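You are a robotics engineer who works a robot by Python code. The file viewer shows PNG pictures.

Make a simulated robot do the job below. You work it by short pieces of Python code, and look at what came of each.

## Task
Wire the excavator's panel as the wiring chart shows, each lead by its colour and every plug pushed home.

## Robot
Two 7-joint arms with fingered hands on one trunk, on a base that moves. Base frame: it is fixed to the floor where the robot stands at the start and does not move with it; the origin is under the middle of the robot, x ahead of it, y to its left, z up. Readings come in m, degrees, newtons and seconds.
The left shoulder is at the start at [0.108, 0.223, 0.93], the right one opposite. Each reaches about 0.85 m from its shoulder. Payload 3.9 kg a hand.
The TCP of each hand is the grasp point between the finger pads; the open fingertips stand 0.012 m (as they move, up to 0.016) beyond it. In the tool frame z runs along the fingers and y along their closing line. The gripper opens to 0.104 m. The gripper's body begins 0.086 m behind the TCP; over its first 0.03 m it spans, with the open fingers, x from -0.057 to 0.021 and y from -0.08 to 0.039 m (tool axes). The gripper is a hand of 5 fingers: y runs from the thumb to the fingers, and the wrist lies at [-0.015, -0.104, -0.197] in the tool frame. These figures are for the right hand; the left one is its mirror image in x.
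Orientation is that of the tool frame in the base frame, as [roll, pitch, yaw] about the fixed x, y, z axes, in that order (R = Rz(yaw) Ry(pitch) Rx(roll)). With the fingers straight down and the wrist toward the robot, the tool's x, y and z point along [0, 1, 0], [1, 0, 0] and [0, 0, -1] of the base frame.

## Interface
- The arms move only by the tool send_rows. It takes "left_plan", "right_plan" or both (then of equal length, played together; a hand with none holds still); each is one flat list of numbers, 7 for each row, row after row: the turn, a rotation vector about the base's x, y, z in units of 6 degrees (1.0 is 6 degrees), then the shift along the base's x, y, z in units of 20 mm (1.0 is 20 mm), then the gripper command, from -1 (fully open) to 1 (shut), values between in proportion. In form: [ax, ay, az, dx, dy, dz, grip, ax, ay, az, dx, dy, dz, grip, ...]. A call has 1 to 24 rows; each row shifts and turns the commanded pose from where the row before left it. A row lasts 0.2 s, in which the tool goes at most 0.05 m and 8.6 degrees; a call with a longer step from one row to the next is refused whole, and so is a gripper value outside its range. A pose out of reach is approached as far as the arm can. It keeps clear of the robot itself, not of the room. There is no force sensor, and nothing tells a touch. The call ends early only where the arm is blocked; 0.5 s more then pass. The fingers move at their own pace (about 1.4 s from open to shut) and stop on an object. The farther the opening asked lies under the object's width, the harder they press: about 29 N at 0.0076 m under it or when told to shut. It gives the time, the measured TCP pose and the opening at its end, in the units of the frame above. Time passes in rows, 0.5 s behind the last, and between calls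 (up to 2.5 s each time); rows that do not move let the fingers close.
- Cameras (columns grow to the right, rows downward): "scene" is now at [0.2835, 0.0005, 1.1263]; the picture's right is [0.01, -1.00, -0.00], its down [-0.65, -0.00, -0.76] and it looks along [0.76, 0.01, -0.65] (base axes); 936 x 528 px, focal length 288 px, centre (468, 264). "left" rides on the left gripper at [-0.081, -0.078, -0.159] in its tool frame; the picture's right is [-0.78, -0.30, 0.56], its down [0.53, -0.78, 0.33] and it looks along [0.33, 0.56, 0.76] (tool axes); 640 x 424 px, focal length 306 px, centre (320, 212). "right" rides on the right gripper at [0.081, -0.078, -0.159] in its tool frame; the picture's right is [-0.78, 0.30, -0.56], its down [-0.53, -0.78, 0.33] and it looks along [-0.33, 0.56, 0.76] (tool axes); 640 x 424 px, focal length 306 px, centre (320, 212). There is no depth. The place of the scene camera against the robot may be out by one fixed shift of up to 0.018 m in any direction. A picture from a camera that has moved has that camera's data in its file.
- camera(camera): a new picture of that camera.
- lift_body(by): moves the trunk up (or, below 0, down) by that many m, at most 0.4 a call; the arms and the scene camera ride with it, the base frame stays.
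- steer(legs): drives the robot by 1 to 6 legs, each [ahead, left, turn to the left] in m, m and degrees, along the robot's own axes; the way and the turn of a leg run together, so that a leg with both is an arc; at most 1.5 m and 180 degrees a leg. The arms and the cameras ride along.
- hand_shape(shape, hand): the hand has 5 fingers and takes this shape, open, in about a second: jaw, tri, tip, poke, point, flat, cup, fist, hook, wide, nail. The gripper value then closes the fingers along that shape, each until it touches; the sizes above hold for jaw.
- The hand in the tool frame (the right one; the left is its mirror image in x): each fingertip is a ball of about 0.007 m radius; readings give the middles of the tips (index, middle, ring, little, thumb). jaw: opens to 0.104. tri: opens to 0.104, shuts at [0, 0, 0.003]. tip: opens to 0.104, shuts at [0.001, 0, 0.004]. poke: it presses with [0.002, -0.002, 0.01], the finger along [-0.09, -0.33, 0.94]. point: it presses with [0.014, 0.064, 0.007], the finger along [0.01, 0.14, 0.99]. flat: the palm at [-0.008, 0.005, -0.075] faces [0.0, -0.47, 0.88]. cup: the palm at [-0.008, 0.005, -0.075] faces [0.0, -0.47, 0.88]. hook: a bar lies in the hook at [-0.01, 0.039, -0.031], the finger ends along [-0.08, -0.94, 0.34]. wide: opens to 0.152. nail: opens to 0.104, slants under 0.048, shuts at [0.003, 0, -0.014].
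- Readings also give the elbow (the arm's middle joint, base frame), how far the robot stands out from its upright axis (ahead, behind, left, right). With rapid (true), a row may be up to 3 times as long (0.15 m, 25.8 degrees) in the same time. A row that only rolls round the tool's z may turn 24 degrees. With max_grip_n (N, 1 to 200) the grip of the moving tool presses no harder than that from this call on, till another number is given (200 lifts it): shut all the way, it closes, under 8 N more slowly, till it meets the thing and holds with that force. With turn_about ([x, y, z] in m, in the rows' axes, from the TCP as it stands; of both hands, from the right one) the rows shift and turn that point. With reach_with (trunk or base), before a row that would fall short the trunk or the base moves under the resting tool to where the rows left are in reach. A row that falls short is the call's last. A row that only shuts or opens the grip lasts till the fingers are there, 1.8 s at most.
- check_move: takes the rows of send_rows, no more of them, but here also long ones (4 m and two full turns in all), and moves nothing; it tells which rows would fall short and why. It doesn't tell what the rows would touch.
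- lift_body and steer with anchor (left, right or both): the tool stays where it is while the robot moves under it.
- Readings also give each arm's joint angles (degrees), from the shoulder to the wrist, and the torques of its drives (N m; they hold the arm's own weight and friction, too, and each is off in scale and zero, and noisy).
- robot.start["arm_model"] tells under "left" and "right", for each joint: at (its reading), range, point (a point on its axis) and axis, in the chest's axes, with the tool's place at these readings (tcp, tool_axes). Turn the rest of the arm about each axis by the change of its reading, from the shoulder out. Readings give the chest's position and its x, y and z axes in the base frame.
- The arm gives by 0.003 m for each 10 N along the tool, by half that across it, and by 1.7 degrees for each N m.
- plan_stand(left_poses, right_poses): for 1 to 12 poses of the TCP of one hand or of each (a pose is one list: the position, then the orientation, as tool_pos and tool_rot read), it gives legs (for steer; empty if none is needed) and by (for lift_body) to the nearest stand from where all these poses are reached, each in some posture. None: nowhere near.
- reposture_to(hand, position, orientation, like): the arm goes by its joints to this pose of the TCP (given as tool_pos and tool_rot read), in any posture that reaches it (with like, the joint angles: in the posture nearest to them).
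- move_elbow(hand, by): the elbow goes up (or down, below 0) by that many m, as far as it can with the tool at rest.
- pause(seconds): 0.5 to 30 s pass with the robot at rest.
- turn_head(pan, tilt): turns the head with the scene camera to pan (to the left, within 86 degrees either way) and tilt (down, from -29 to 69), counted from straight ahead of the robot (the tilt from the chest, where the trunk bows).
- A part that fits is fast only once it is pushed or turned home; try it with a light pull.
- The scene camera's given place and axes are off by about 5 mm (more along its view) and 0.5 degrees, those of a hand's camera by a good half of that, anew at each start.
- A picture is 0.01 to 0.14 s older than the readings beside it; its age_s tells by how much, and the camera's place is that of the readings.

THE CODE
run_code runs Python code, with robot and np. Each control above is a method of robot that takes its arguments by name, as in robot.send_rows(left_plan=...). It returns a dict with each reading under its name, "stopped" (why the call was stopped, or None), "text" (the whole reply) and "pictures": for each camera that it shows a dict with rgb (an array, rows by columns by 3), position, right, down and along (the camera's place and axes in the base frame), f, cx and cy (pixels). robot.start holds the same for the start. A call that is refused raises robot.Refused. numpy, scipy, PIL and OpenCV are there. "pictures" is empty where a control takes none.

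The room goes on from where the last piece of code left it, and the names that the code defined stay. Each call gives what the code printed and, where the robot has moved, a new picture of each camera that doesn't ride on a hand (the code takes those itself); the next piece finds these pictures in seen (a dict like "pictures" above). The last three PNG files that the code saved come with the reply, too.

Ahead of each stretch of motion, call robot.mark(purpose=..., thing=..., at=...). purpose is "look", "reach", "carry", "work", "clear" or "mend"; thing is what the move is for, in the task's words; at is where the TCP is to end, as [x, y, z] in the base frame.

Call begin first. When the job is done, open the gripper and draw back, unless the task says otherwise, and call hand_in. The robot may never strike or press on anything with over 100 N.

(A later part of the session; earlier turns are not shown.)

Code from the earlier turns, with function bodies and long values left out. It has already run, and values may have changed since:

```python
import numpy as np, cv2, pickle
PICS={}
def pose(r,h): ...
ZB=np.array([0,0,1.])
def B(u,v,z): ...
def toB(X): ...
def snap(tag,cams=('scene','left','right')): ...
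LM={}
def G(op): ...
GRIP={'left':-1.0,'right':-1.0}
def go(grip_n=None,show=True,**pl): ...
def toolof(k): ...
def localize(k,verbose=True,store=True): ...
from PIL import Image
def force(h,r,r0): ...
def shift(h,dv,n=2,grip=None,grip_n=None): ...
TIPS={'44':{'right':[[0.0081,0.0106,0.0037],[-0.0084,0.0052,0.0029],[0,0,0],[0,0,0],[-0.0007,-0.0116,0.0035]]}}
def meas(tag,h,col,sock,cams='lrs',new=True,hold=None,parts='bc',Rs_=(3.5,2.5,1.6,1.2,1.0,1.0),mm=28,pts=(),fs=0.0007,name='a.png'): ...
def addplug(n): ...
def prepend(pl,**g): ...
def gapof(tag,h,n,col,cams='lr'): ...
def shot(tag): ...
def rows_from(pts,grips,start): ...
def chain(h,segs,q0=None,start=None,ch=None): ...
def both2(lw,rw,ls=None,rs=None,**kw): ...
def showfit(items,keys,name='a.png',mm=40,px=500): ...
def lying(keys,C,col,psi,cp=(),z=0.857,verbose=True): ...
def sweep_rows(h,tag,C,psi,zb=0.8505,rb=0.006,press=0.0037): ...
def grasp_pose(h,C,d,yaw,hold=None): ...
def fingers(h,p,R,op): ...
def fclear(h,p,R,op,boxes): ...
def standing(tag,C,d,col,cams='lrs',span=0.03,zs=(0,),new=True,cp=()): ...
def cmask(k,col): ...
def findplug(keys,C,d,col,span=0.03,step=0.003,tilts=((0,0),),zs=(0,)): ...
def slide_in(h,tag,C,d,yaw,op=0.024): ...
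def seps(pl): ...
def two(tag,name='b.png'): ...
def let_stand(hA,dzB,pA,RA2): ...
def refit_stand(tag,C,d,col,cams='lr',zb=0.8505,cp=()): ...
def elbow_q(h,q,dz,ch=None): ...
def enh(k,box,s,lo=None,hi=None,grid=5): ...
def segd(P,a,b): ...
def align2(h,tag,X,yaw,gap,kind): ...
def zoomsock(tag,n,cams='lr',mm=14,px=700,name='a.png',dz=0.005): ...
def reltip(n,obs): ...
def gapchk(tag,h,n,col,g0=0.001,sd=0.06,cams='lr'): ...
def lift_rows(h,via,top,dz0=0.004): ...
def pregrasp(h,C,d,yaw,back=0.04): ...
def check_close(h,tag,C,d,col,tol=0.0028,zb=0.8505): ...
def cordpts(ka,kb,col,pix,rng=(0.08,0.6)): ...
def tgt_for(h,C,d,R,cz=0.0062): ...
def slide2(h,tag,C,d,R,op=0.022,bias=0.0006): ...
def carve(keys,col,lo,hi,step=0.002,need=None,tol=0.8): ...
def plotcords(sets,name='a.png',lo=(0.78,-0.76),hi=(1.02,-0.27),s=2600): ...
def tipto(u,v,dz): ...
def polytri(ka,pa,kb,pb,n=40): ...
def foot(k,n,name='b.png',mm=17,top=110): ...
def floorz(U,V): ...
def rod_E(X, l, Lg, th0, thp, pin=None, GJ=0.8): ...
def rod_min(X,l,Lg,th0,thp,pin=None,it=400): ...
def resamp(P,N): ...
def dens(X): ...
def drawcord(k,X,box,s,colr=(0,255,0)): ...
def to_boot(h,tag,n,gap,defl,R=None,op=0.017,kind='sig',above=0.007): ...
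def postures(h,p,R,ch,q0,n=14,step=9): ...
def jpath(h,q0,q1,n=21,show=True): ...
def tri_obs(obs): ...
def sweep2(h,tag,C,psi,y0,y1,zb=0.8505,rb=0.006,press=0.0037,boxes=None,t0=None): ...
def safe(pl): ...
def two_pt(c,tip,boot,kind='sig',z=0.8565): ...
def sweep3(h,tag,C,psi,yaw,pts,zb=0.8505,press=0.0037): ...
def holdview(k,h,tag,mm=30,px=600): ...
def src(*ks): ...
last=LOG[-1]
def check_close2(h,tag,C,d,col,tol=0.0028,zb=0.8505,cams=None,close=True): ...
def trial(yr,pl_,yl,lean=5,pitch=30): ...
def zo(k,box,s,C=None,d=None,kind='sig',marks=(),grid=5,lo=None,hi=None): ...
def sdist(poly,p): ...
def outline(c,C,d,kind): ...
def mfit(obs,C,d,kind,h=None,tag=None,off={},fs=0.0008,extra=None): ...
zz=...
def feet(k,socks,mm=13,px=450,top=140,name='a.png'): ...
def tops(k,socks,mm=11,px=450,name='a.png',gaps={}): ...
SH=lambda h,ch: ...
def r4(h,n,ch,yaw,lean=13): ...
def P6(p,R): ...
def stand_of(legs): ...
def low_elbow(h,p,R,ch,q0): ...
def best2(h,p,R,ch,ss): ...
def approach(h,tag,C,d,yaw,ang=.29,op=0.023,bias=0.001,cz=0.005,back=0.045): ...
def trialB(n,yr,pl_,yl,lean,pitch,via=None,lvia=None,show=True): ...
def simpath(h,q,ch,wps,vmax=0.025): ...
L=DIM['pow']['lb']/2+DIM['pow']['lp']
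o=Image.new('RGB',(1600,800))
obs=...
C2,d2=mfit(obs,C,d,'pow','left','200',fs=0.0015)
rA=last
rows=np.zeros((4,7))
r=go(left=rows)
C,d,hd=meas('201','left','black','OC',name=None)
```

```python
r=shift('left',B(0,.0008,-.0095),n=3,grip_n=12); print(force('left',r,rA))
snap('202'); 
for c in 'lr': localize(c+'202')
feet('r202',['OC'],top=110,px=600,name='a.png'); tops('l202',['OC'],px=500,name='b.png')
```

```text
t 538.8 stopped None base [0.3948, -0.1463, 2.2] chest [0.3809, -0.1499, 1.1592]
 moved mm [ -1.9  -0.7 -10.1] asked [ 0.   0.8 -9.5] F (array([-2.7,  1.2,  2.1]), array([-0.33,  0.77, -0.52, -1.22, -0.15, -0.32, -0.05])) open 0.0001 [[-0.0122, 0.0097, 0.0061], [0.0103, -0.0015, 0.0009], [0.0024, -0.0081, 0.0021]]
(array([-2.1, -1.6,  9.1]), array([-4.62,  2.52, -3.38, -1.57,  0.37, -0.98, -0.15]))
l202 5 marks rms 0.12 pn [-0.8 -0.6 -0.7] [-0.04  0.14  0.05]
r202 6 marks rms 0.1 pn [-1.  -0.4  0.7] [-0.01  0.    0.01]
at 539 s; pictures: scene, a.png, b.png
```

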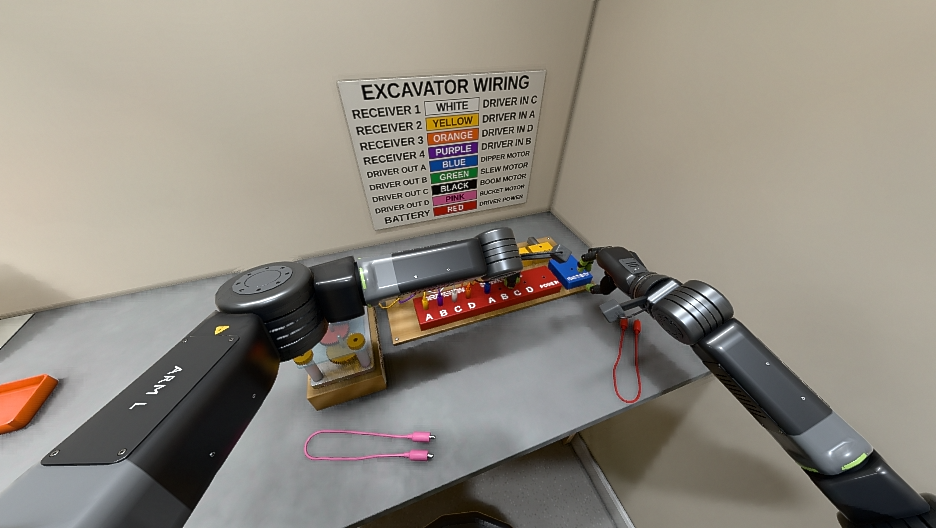

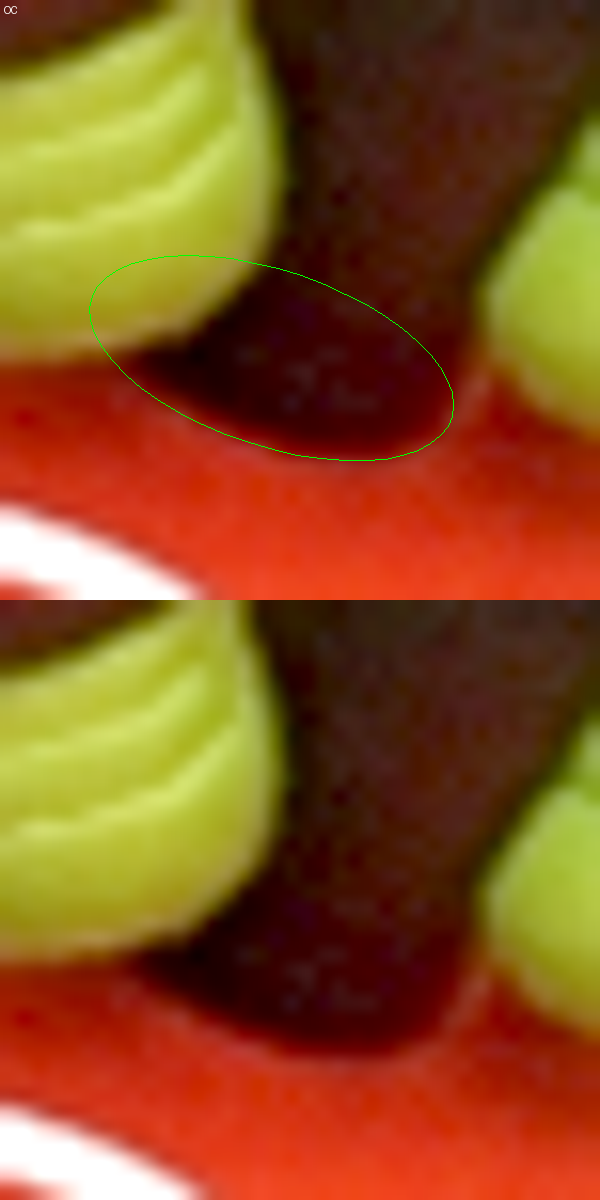

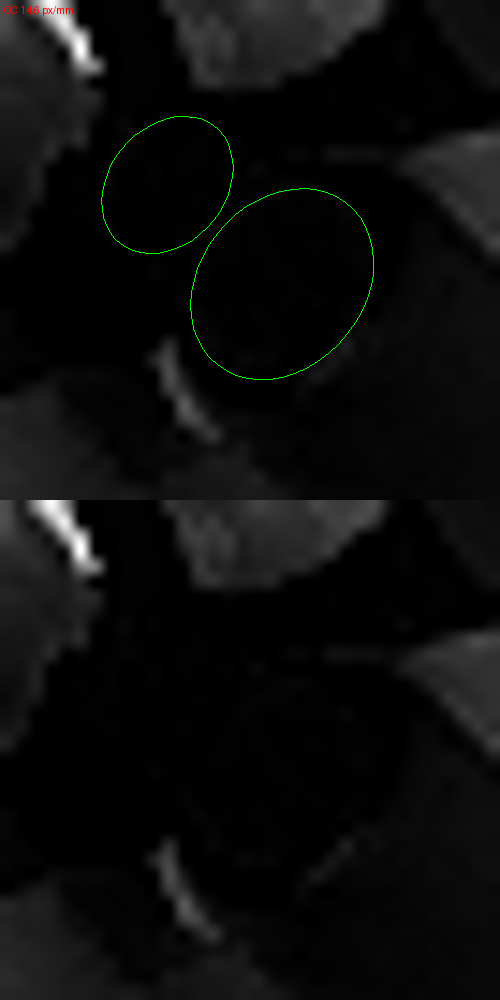

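```python
robot.mark(purpose='work',thing='light pull on the black plug in DRIVER OUT C',at=[float(x) for x in pose(last,'left')[0]+ZB*0.003])
r=shift('left',B(0,0,.0115),n=3); print(force('left',r,rA))
snap('203'); 
for c in 'lr': localize(c+'203')
feet('r203',['OC'],top=110,px=600,name='a.png')
```

```text
t 539.9 stopped None base [0.3949, -0.1463, 2.2] chest [0.3837, -0.1501, 1.1581]
 moved mm [-0.1  1.6  0.9] asked [ 0.   0.  11.5] F (array([  0.6,  -1.5, -15.8]), array([ 8.24, -0.74,  5.23,  1.25, -1.6 ,  0.83,  0.26])) open 0.0001 [[-0.0122, 0.0097, 0.0061], [0.0103, -0.0015, 0.0009], [0.0017, -0.008, 0.0032]]
(array([-1.5, -3.1, -6.6]), array([ 3.62,  1.78,  1.85, -0.32, -1.23, -0.15,  0.11]))
l203 5 marks rms 0.17 pn [0.4 0.3 0.5] [0.01 0.01 0.15]
r203 6 marks rms 0.11 pn [-0.6  0.5 -0.4] [0.06 0.03 0.02]
at 540 s; pictures: scene, a.png
```

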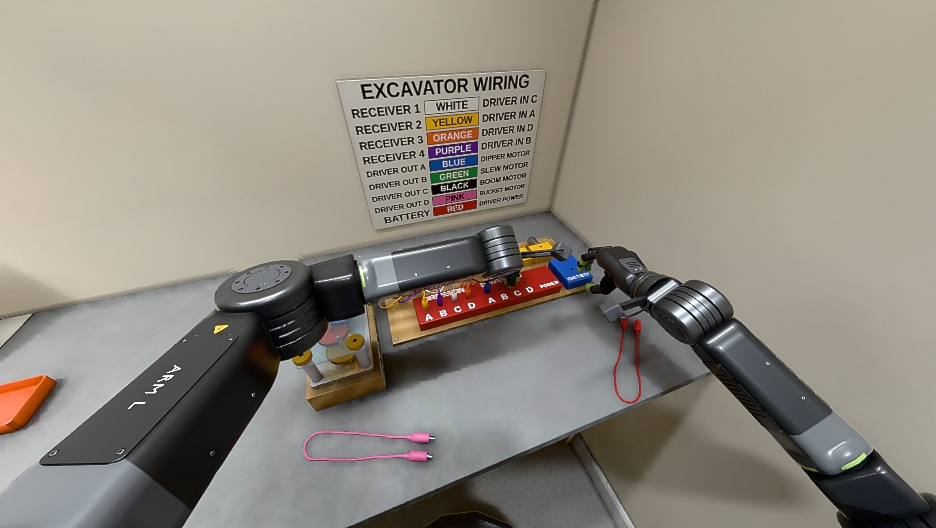

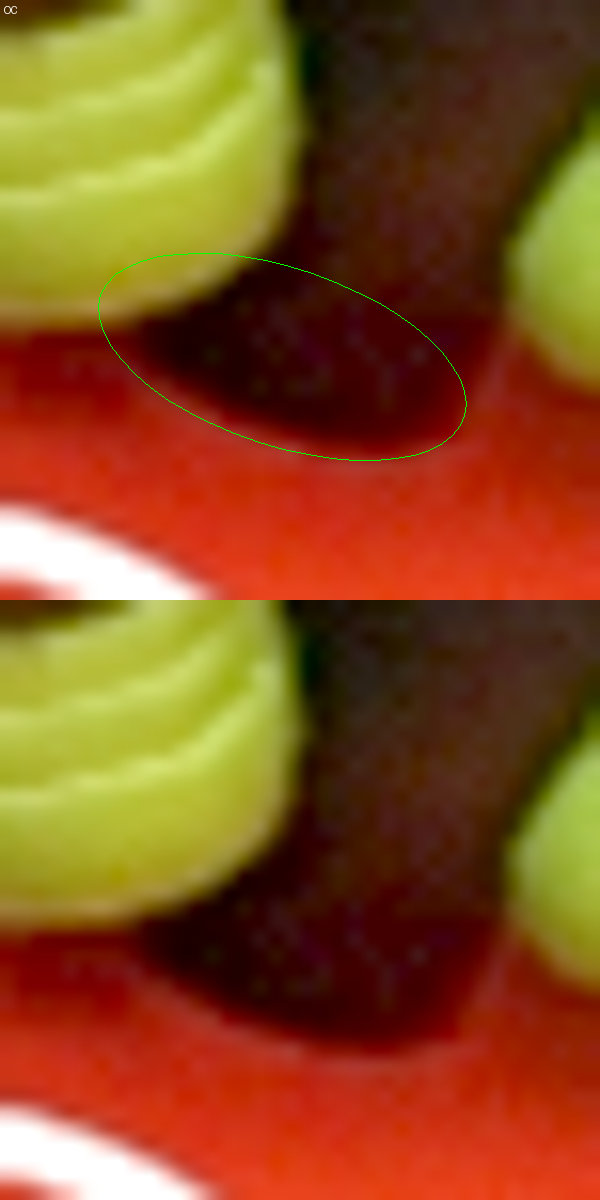

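```python
rows,tg=to_boot('left','203','OC',0.0,-0.003,op=0.021,kind='pow')
robot.mark(purpose='clear',thing='black plug in DRIVER OUT C',at=[float(x) for x in tg])
r=go(left=rows); print(r['left_fingertips'])
snap('204'); 
for c in 'lr': localize(c+'204')
feet('r204',['OC','Dipper','Boom'],top=130,px=450,name='a.png')
o=Image.new('RGB',(1280,424))
o.paste(Image.fromarray(PICS['l204']['rgb']),(0,0)); o.paste(Image.fromarray(PICS['r204']['rgb']),(640,0)); o.save('b.png')
```

```text
shift [ 1.1 -3.2 21.4]
t 541.2 stopped None base [0.3949, -0.1463, 2.2] chest [0.3837, -0.1496, 1.1582]
  left [0.9615, -0.2805, 0.9201] [174.7, 8.8, 81.9] open 0.0245 q [83.7, -0.7, -87.0, 74.6, 42.9, -67.3, 75.7] elbow [0.7368, 0.0633, 1.1039]
[[-0.0079, 0.0178, 0.0029], [0.0087, 0.021, 0.0042], [0.0248, -0.0073, -0.055], [0.0355, -0.0078, -0.0627], [0.0, -0.019, 0.0035]]
l204 5 marks rms 0.19 pn [ 0.4 -0.5 -0. ] [-0.    0.05  0.07]
r204 6 marks rms 0.09 pn [-0.7  0.6 -0.3] [0.06 0.03 0.04]
at 541 s; pictures: scene, a.png, b.png
```

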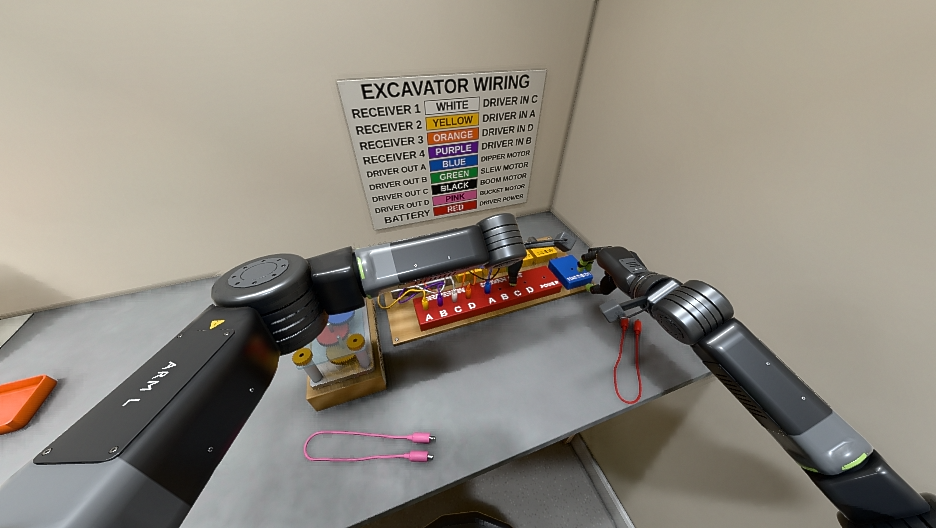

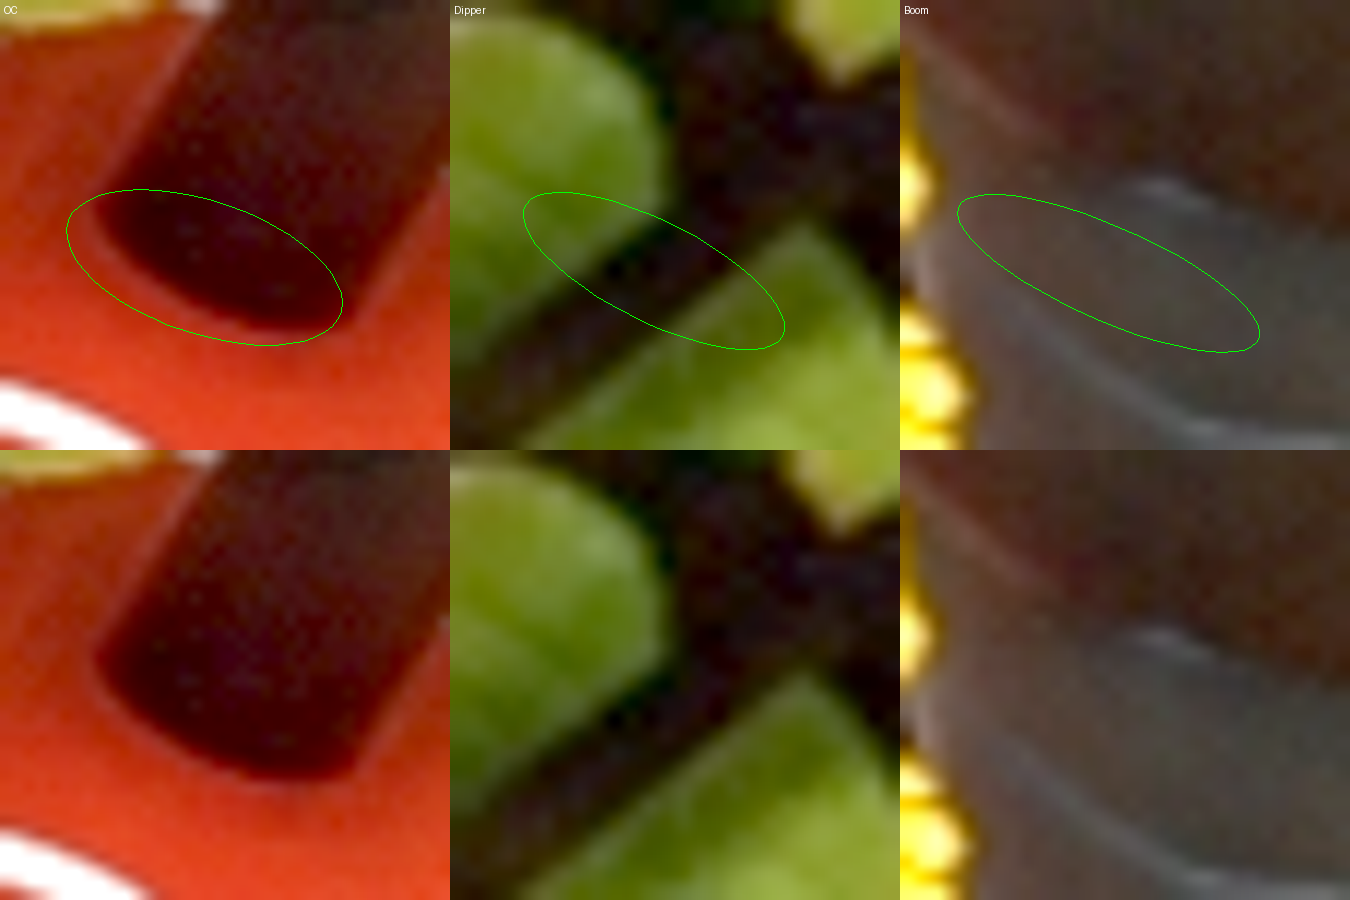

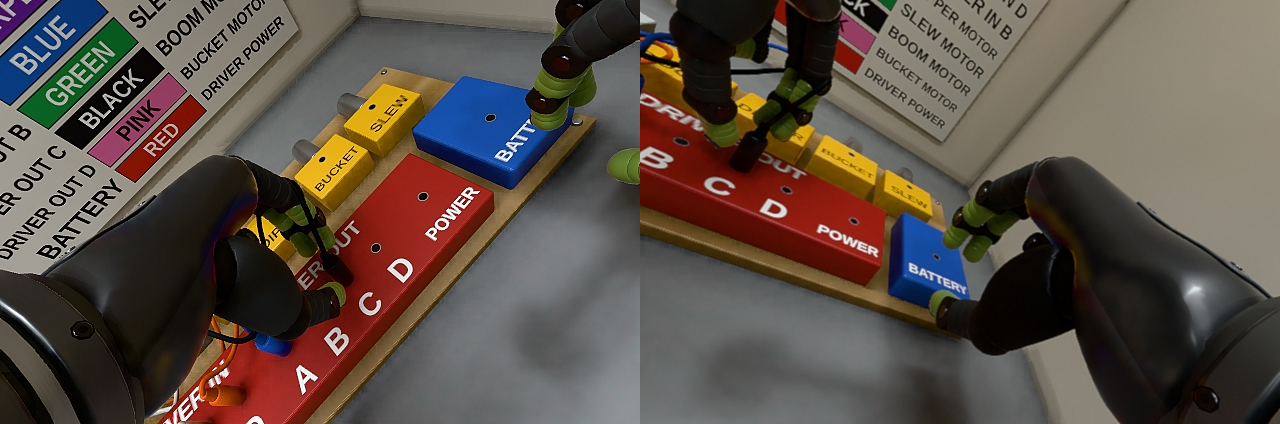

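```python
o=Image.new('RGB',(1700,900))
o.paste(zo('l204',(190,170,370,370),4.5,lo=0,hi=150),(0,0)); o.paste(zo('r204',(0,0,220,190),4,lo=0,hi=150),(820,0)); o.save('a.png')
zo('s204',(460,235,560,305),10,lo=0,hi=200).save('b.png')
```

```text
at 541 s; pictures: a.png, b.png
```

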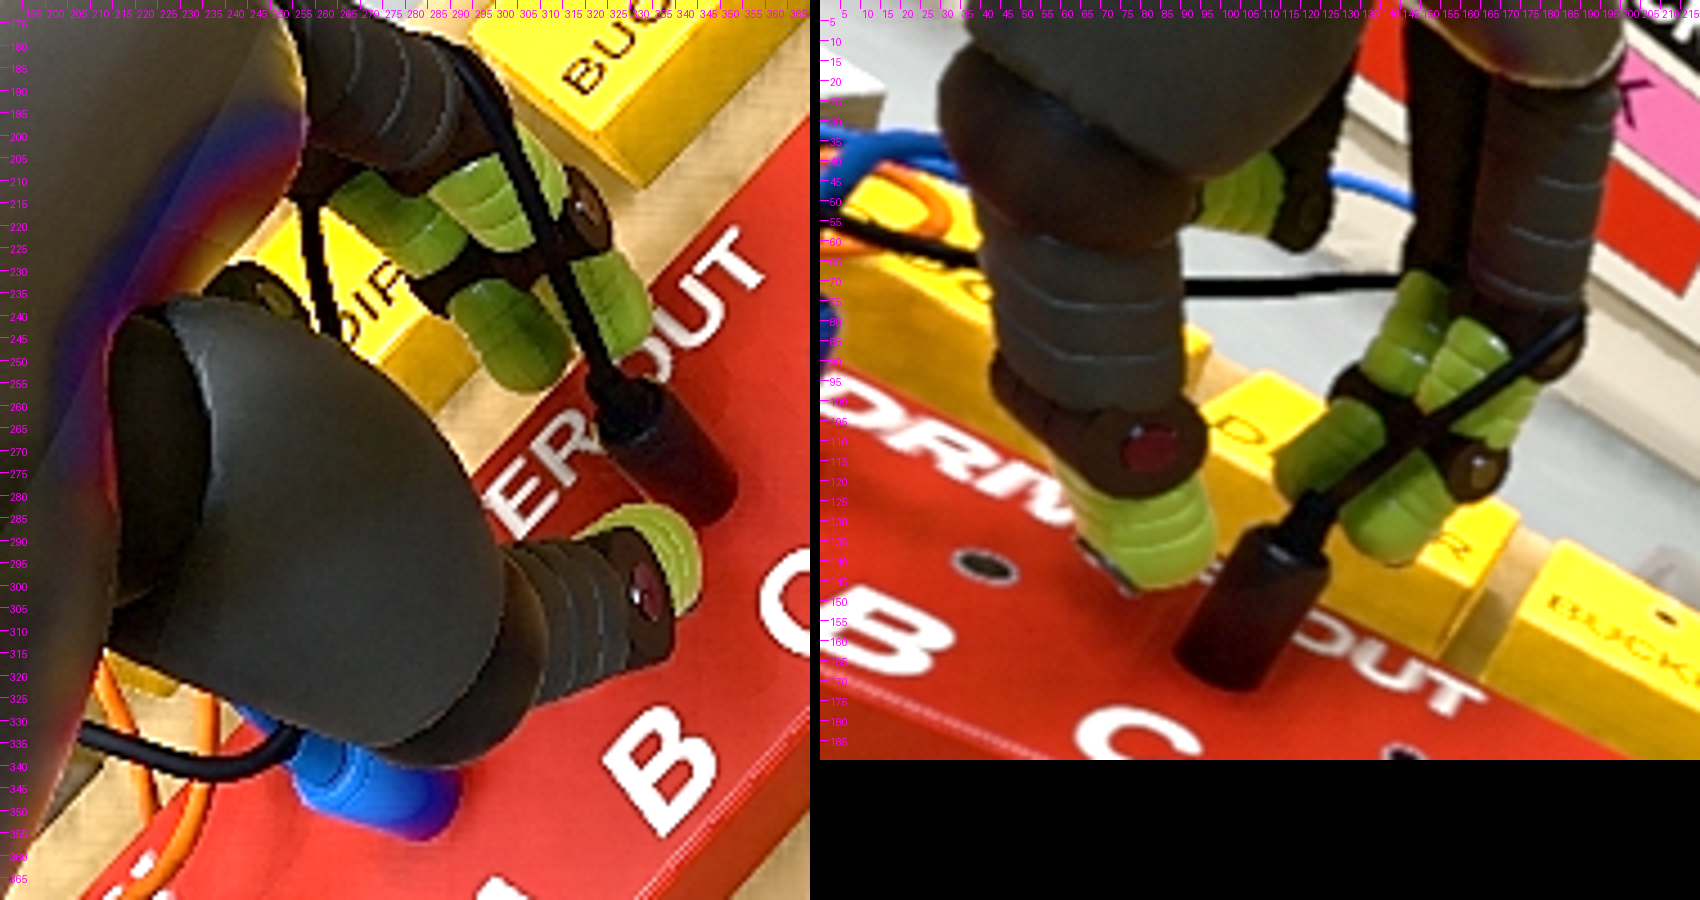

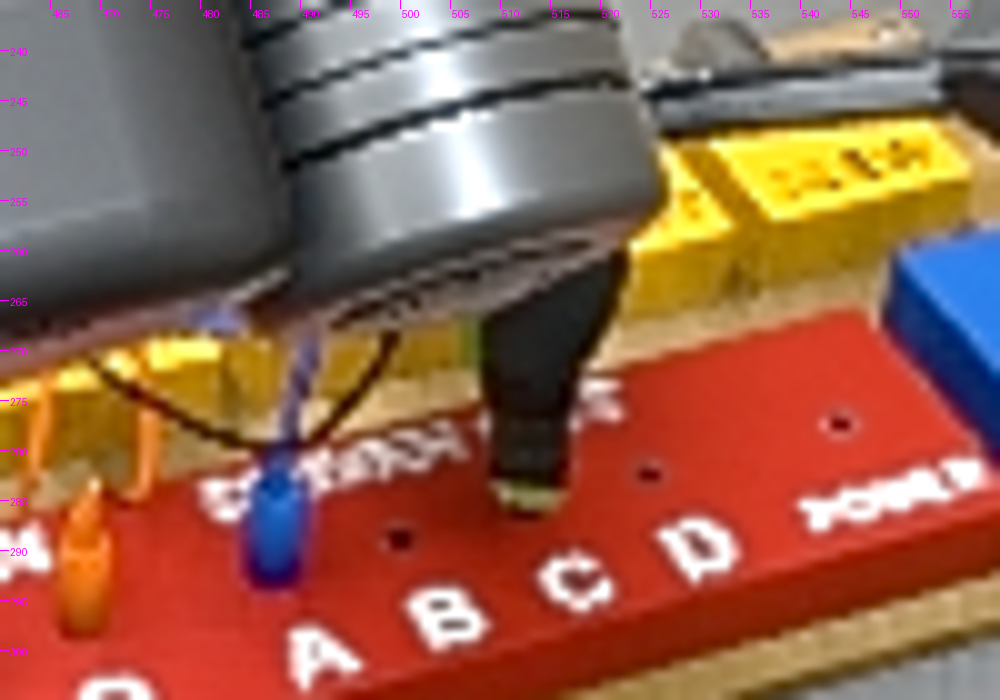

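```python
TIPS['204']={hh:last[hh+'_fingertips'] for hh in('left','right')}
obs=[('r204','b',[(126.5,140),(123,147),(119,155),(115,162.5),(111.5,168.5),(108,171.5),(103,172),(97,170),(91.5,166),(88.5,162),(92,155),(96,148.5),(100,141.5),(104,135),(108,131.5)]),
     ('l204','b',[(338,261),(344,266.5),(350,272),(353.5,278),(352.5,283),(348,286.5),(323,266),(328,272),(334,278)])]
Cs,ds=mfit(obs,LM['OC']+ZB*0.0138,-ZB,'pow')
print(((toB(Cs+ds*L)-toB(LM['OC']))*1000).round(1),((toB(Cs)-toB(LM['OC']))*1000).round(1))
t,R=toolof('l204'); print('top in tool',(R.T@(Cs-ds*0.0185-t)*1000).round(1))
zz('204',Cs,ds,'pow',[LM['OC']],cams='lr',mm=22,px=700,X=Cs)
```

```text
rms 2.04 sd [0.39 0.19 0.36 0.02 0.02] d [ 0.014  0.065 -0.998]
[ 1.5  0.1 -7.8] [ 1.2 -1.4 14.4]
top in tool [-4.2  3.   2. ]
at 541 s; pictures: a.png
```

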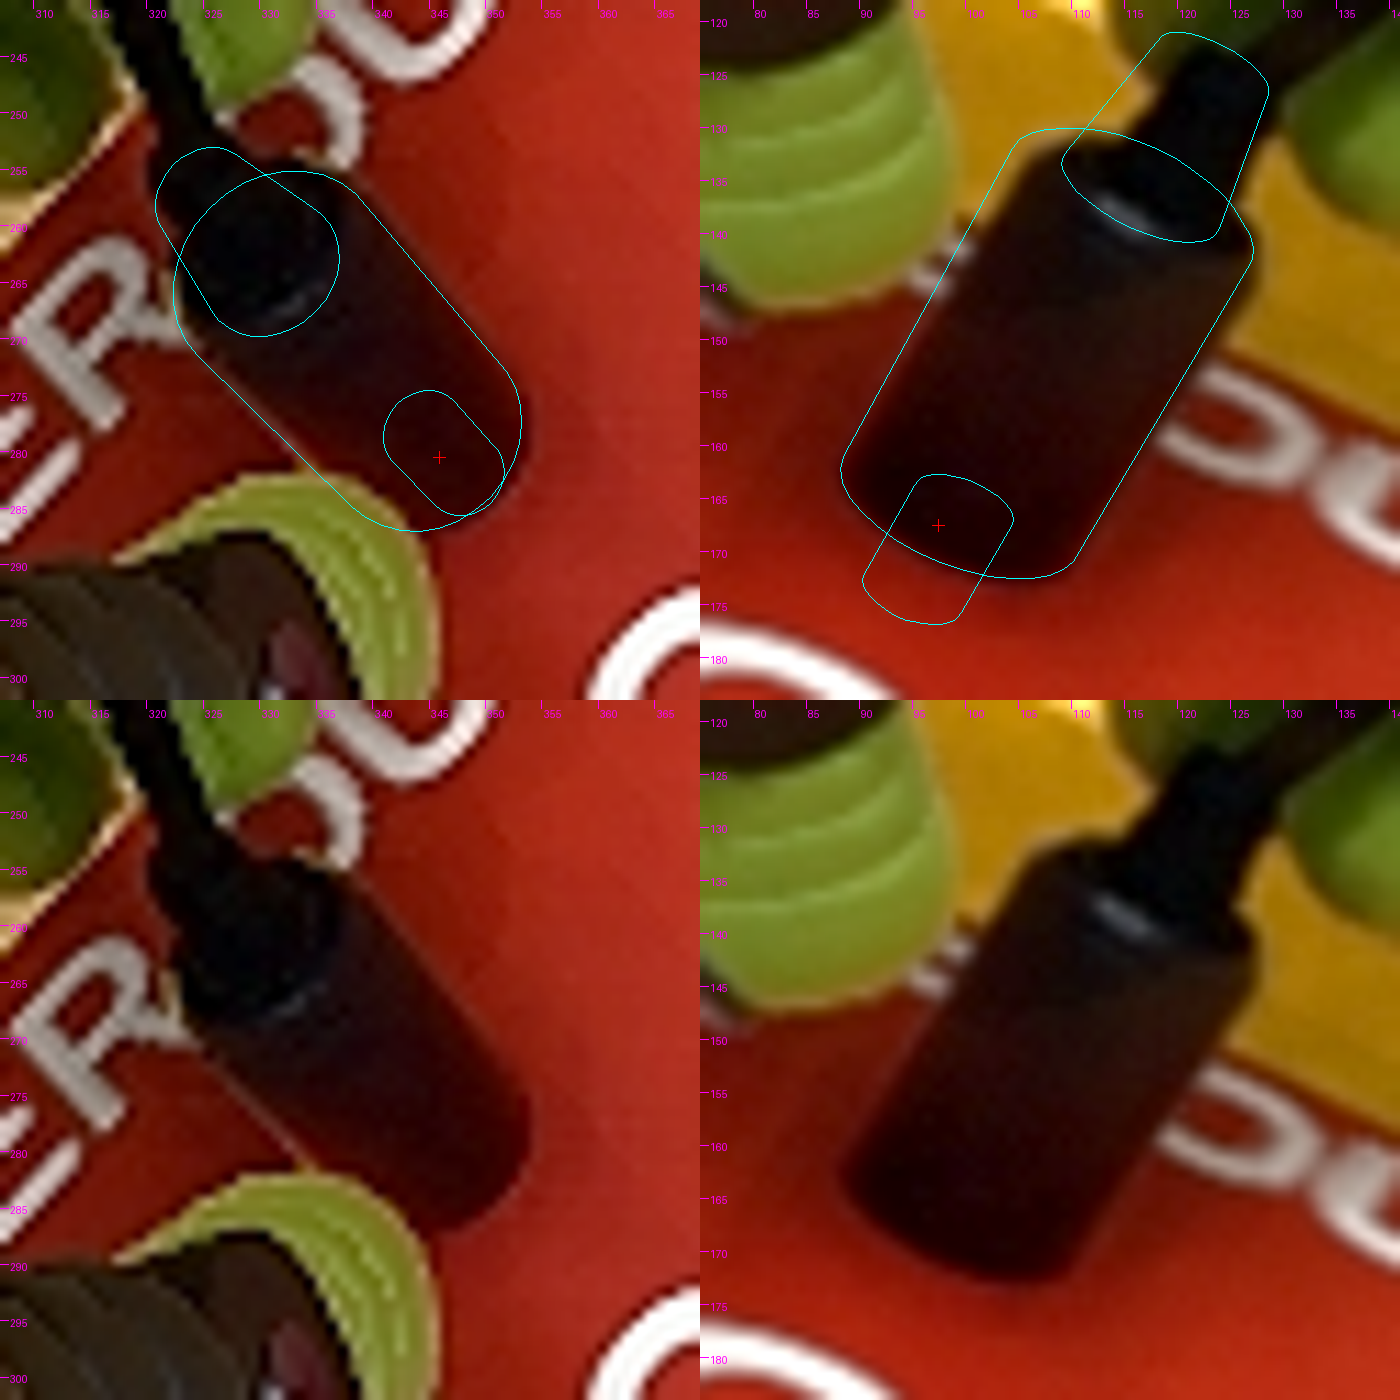

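```python
dv=R@np.array([-.0032,.0018,0]); dv=dv-ZB*dv[2]+ZB*0.0025
robot.mark(purpose='work',thing='press the black plug home in DRIVER OUT C',at=[float(x) for x in t+dv-ZB*0.004])
rows=np.zeros((2,7)); rows[0,3:6]=dv/0.02; rows[0,6]=GRIP['left']; rows[1,6]=1
r=go(left=rows,grip_n=8); print(r['left_fingertips']); rB=last
snap('205',('left','right')); 
for c in 'lr': localize(c+'205')
zz('205',Cs,ds,'pow',[LM['OC']],cams='lr',mm=26,px=600,X=Cs+ZB*0.006)
```

```text
t 542.7 stopped None base [0.3949, -0.1463, 2.2] chest [0.3833, -0.1497, 1.161]
  left [0.9657, -0.2839, 0.9243] [174.5, 8.9, 81.8] open 0.0003 q [84.2, -1.4, -87.6, 73.2, 43.5, -66.5, 75.7] elbow [0.7376, 0.0609, 1.1107]
[[-0.009, 0.0025, 0.0042], [0.0094, 0.0039, 0.0029], [0.0248, -0.0073, -0.055], [0.0355, -0.0078, -0.0627], [-0.0002, -0.0104, 0.0025]]
l205 6 marks rms 0.16 pn [-0.5 -0.3  0. ] [-0.02  0.04  0.09]
r205 6 marks rms 0.09 pn [-0.6  0.5 -0.3] [0.06 0.03 0.03]
at 543 s; pictures: scene, a.png
```

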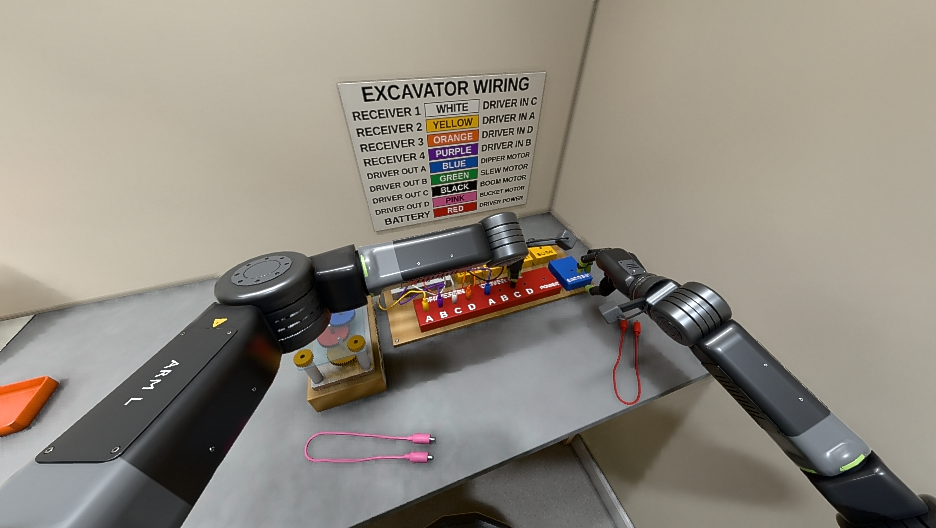

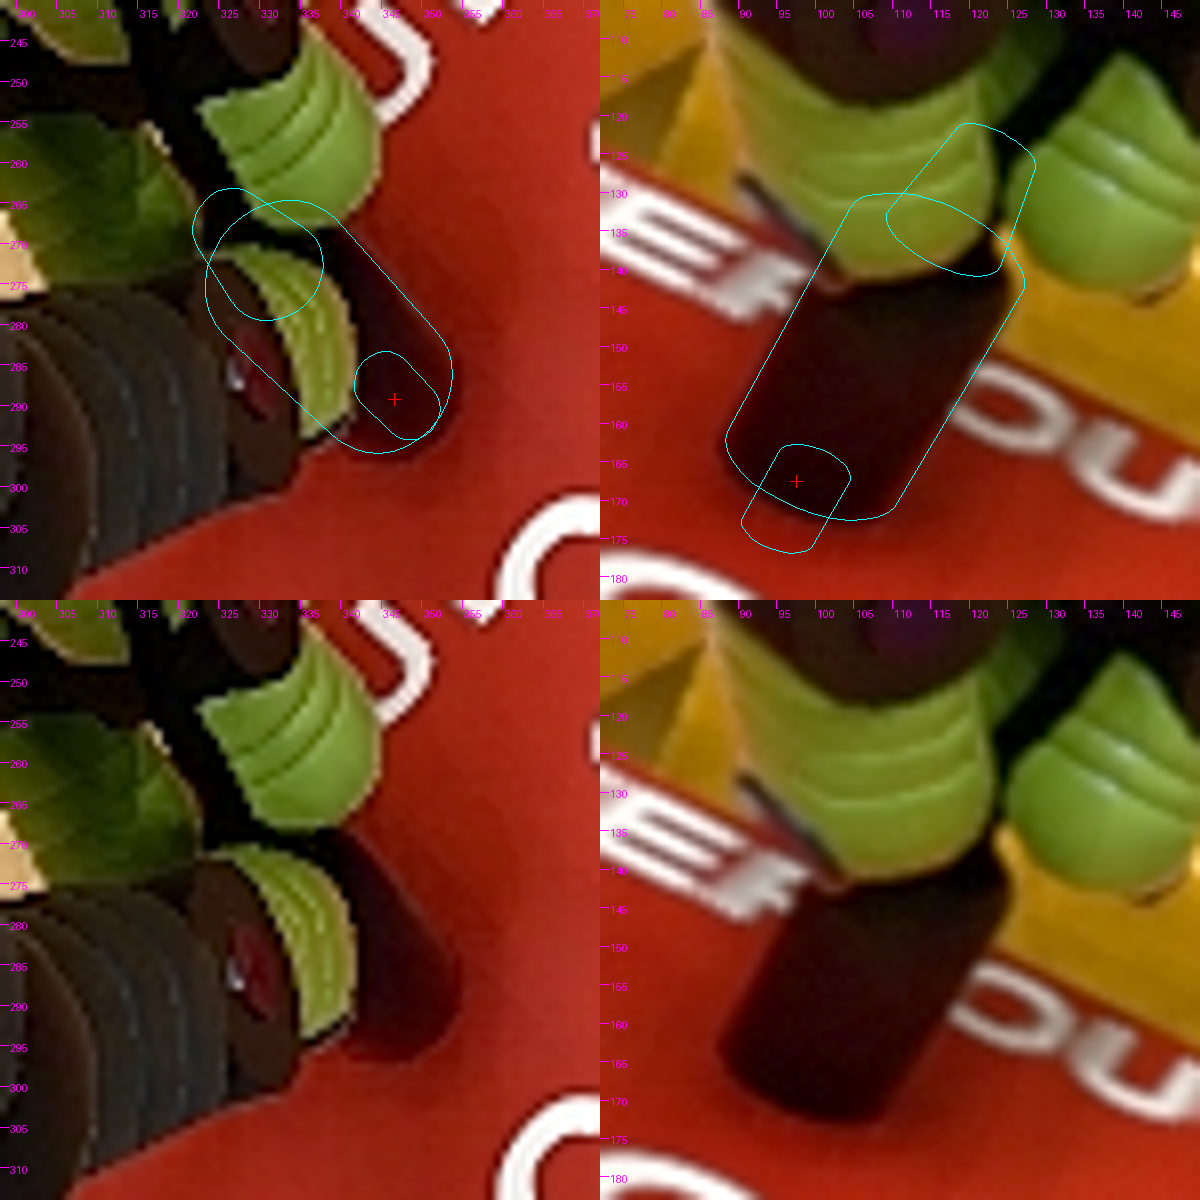

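```python
r=shift('left',B(0,.0005,-.016),n=4,grip_n=9)
snap('206',('left','right')); 
for c in 'lr': localize(c+'206')
feet('r206',['OC'],top=130,px=450,name='a.png')
zz('206',LM['OC']+ZB*0.01325,-ZB,'pow',[LM['OC']],cams='lr',mm=26,px=500,X=Cs+ZB*0.006,name='b.png')
```

```text
t 544.1 stopped None base [0.3949, -0.1463, 2.2] chest [0.3811, -0.1475, 1.1602]
 moved mm [-0.3  0.5 -0.3] asked [  0.    0.5 -16. ] F (array([ 2.4,  3.8, 22.1]), array([-12.42,  -1.5 ,  -7.2 ,   0.1 ,   2.37,  -0.77,  -0.11])) open 0.0003 [[-0.0087, 0.0019, 0.0035], [0.0091, 0.0031, 0.0033], [-0.0002, -0.0104, 0.0025]]
l206 6 marks rms 0.18 pn [-0.1  0.6  1.2] [0.05 0.01 0.07]
r206 6 marks rms 0.15 pn [-1.8 -1.4  0.6] [-0.04  0.02 -0.  ]
at 544 s; pictures: scene, a.png, b.png
```

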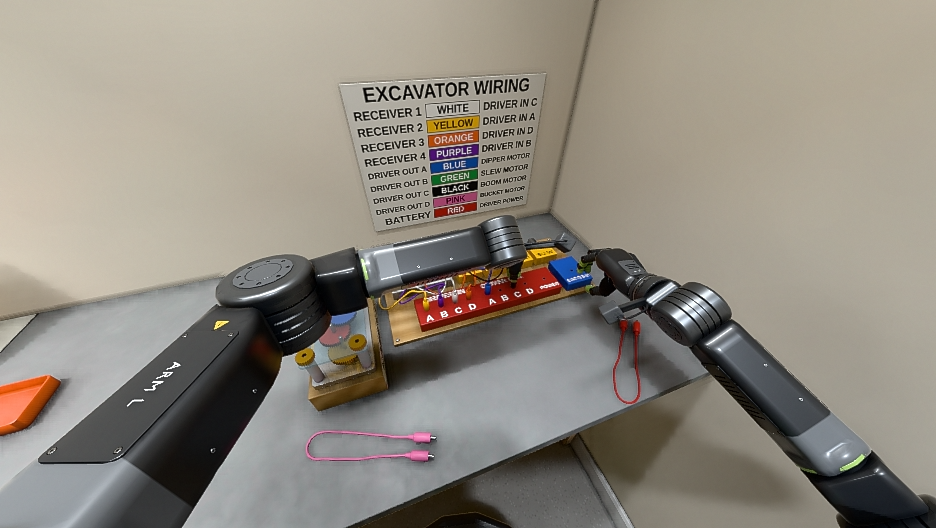

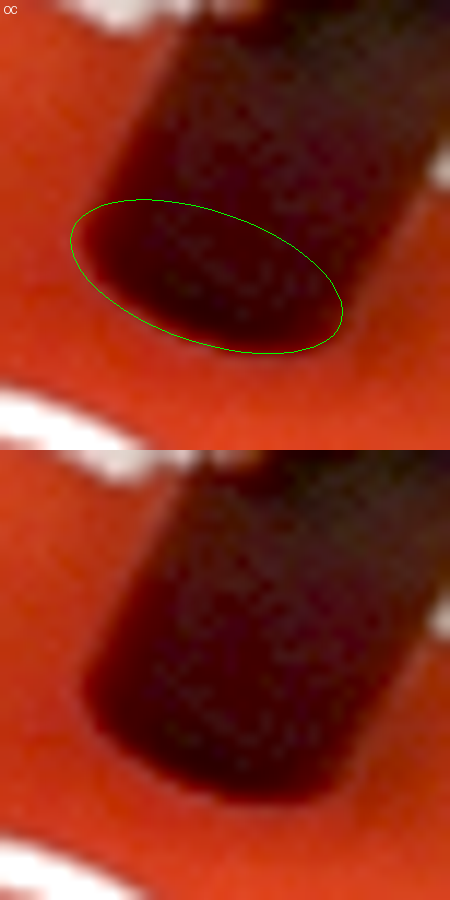

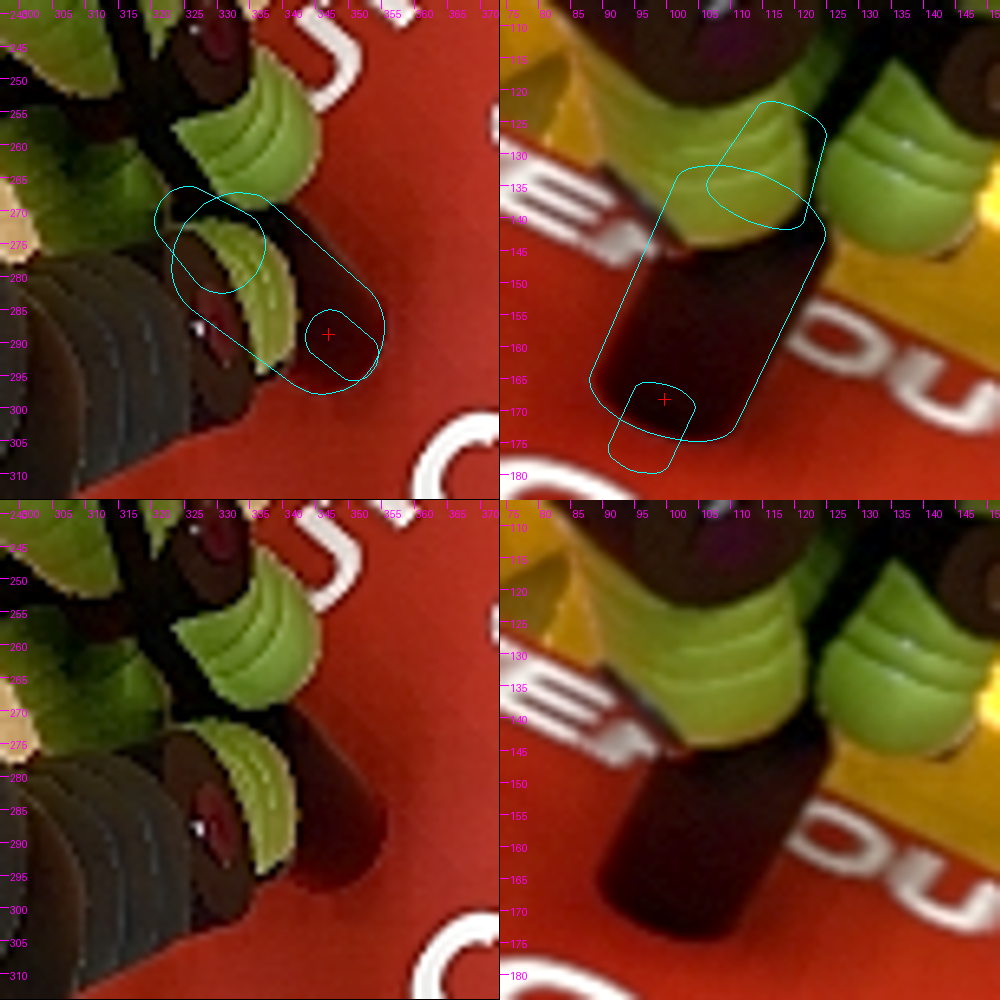

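```python
t,R=pose(last,'left')
rows=np.zeros((7,7)); rows[:,6]=G(.02)
rows[0,5]=.012/.02; rows[0,6]=1
rows[1,5]=.003/.02
for i,(du,dv_,dz) in enumerate([(-.001,.001,.008),(-.002,.002,.016),(-.004,.004,.022),(-.004,.005,.02),(-.002,.003,.009)]): rows[2+i,3:6]=B(du,dv_,dz)/.02
robot.mark(purpose='clear',thing='black plug in DRIVER OUT C',at=[float(x) for x in t+B(-.013,.015,.075)])
r=go(left=rows); addplug('OC')
snap('207'); 
for c in 'slr': localize(c+'207')
feet('r207',['OC','Dipper','Boom'],top=130,px=420,name='a.png')
o=Image.new('RGB',(1280,424))
o.paste(Image.fromarray(PICS['l207']['rgb']),(0,0)); o.paste(Image.fromarray(PICS['r207']['rgb']),(640,0)); o.save('b.png')
```

```text
t 545.9 stopped None base [0.3949, -0.1463, 2.2] chest [0.3832, -0.1504, 1.1594]
  left [0.947, -0.273, 0.9992] [174.5, 8.9, 81.9] open 0.0215 q [90.5, 1.4, -82.6, 80.4, 48.9, -74.4, 74.8] elbow [0.7423, 0.0784, 1.1482]
s207 7 marks rms 0.1 pn [ 0.3 -0.1 -0.1] [ 0.01 -0.01  0.  ]
l207 6 marks rms 0.16 pn [ 0.1 -0.2  0.7] [-0.   -0.01  0.04]
r207 6 marks rms 0.11 pn [-0.9 -0.   0.3] [0.02 0.01 0.04]
at 546 s; pictures: scene, a.png, b.png
```

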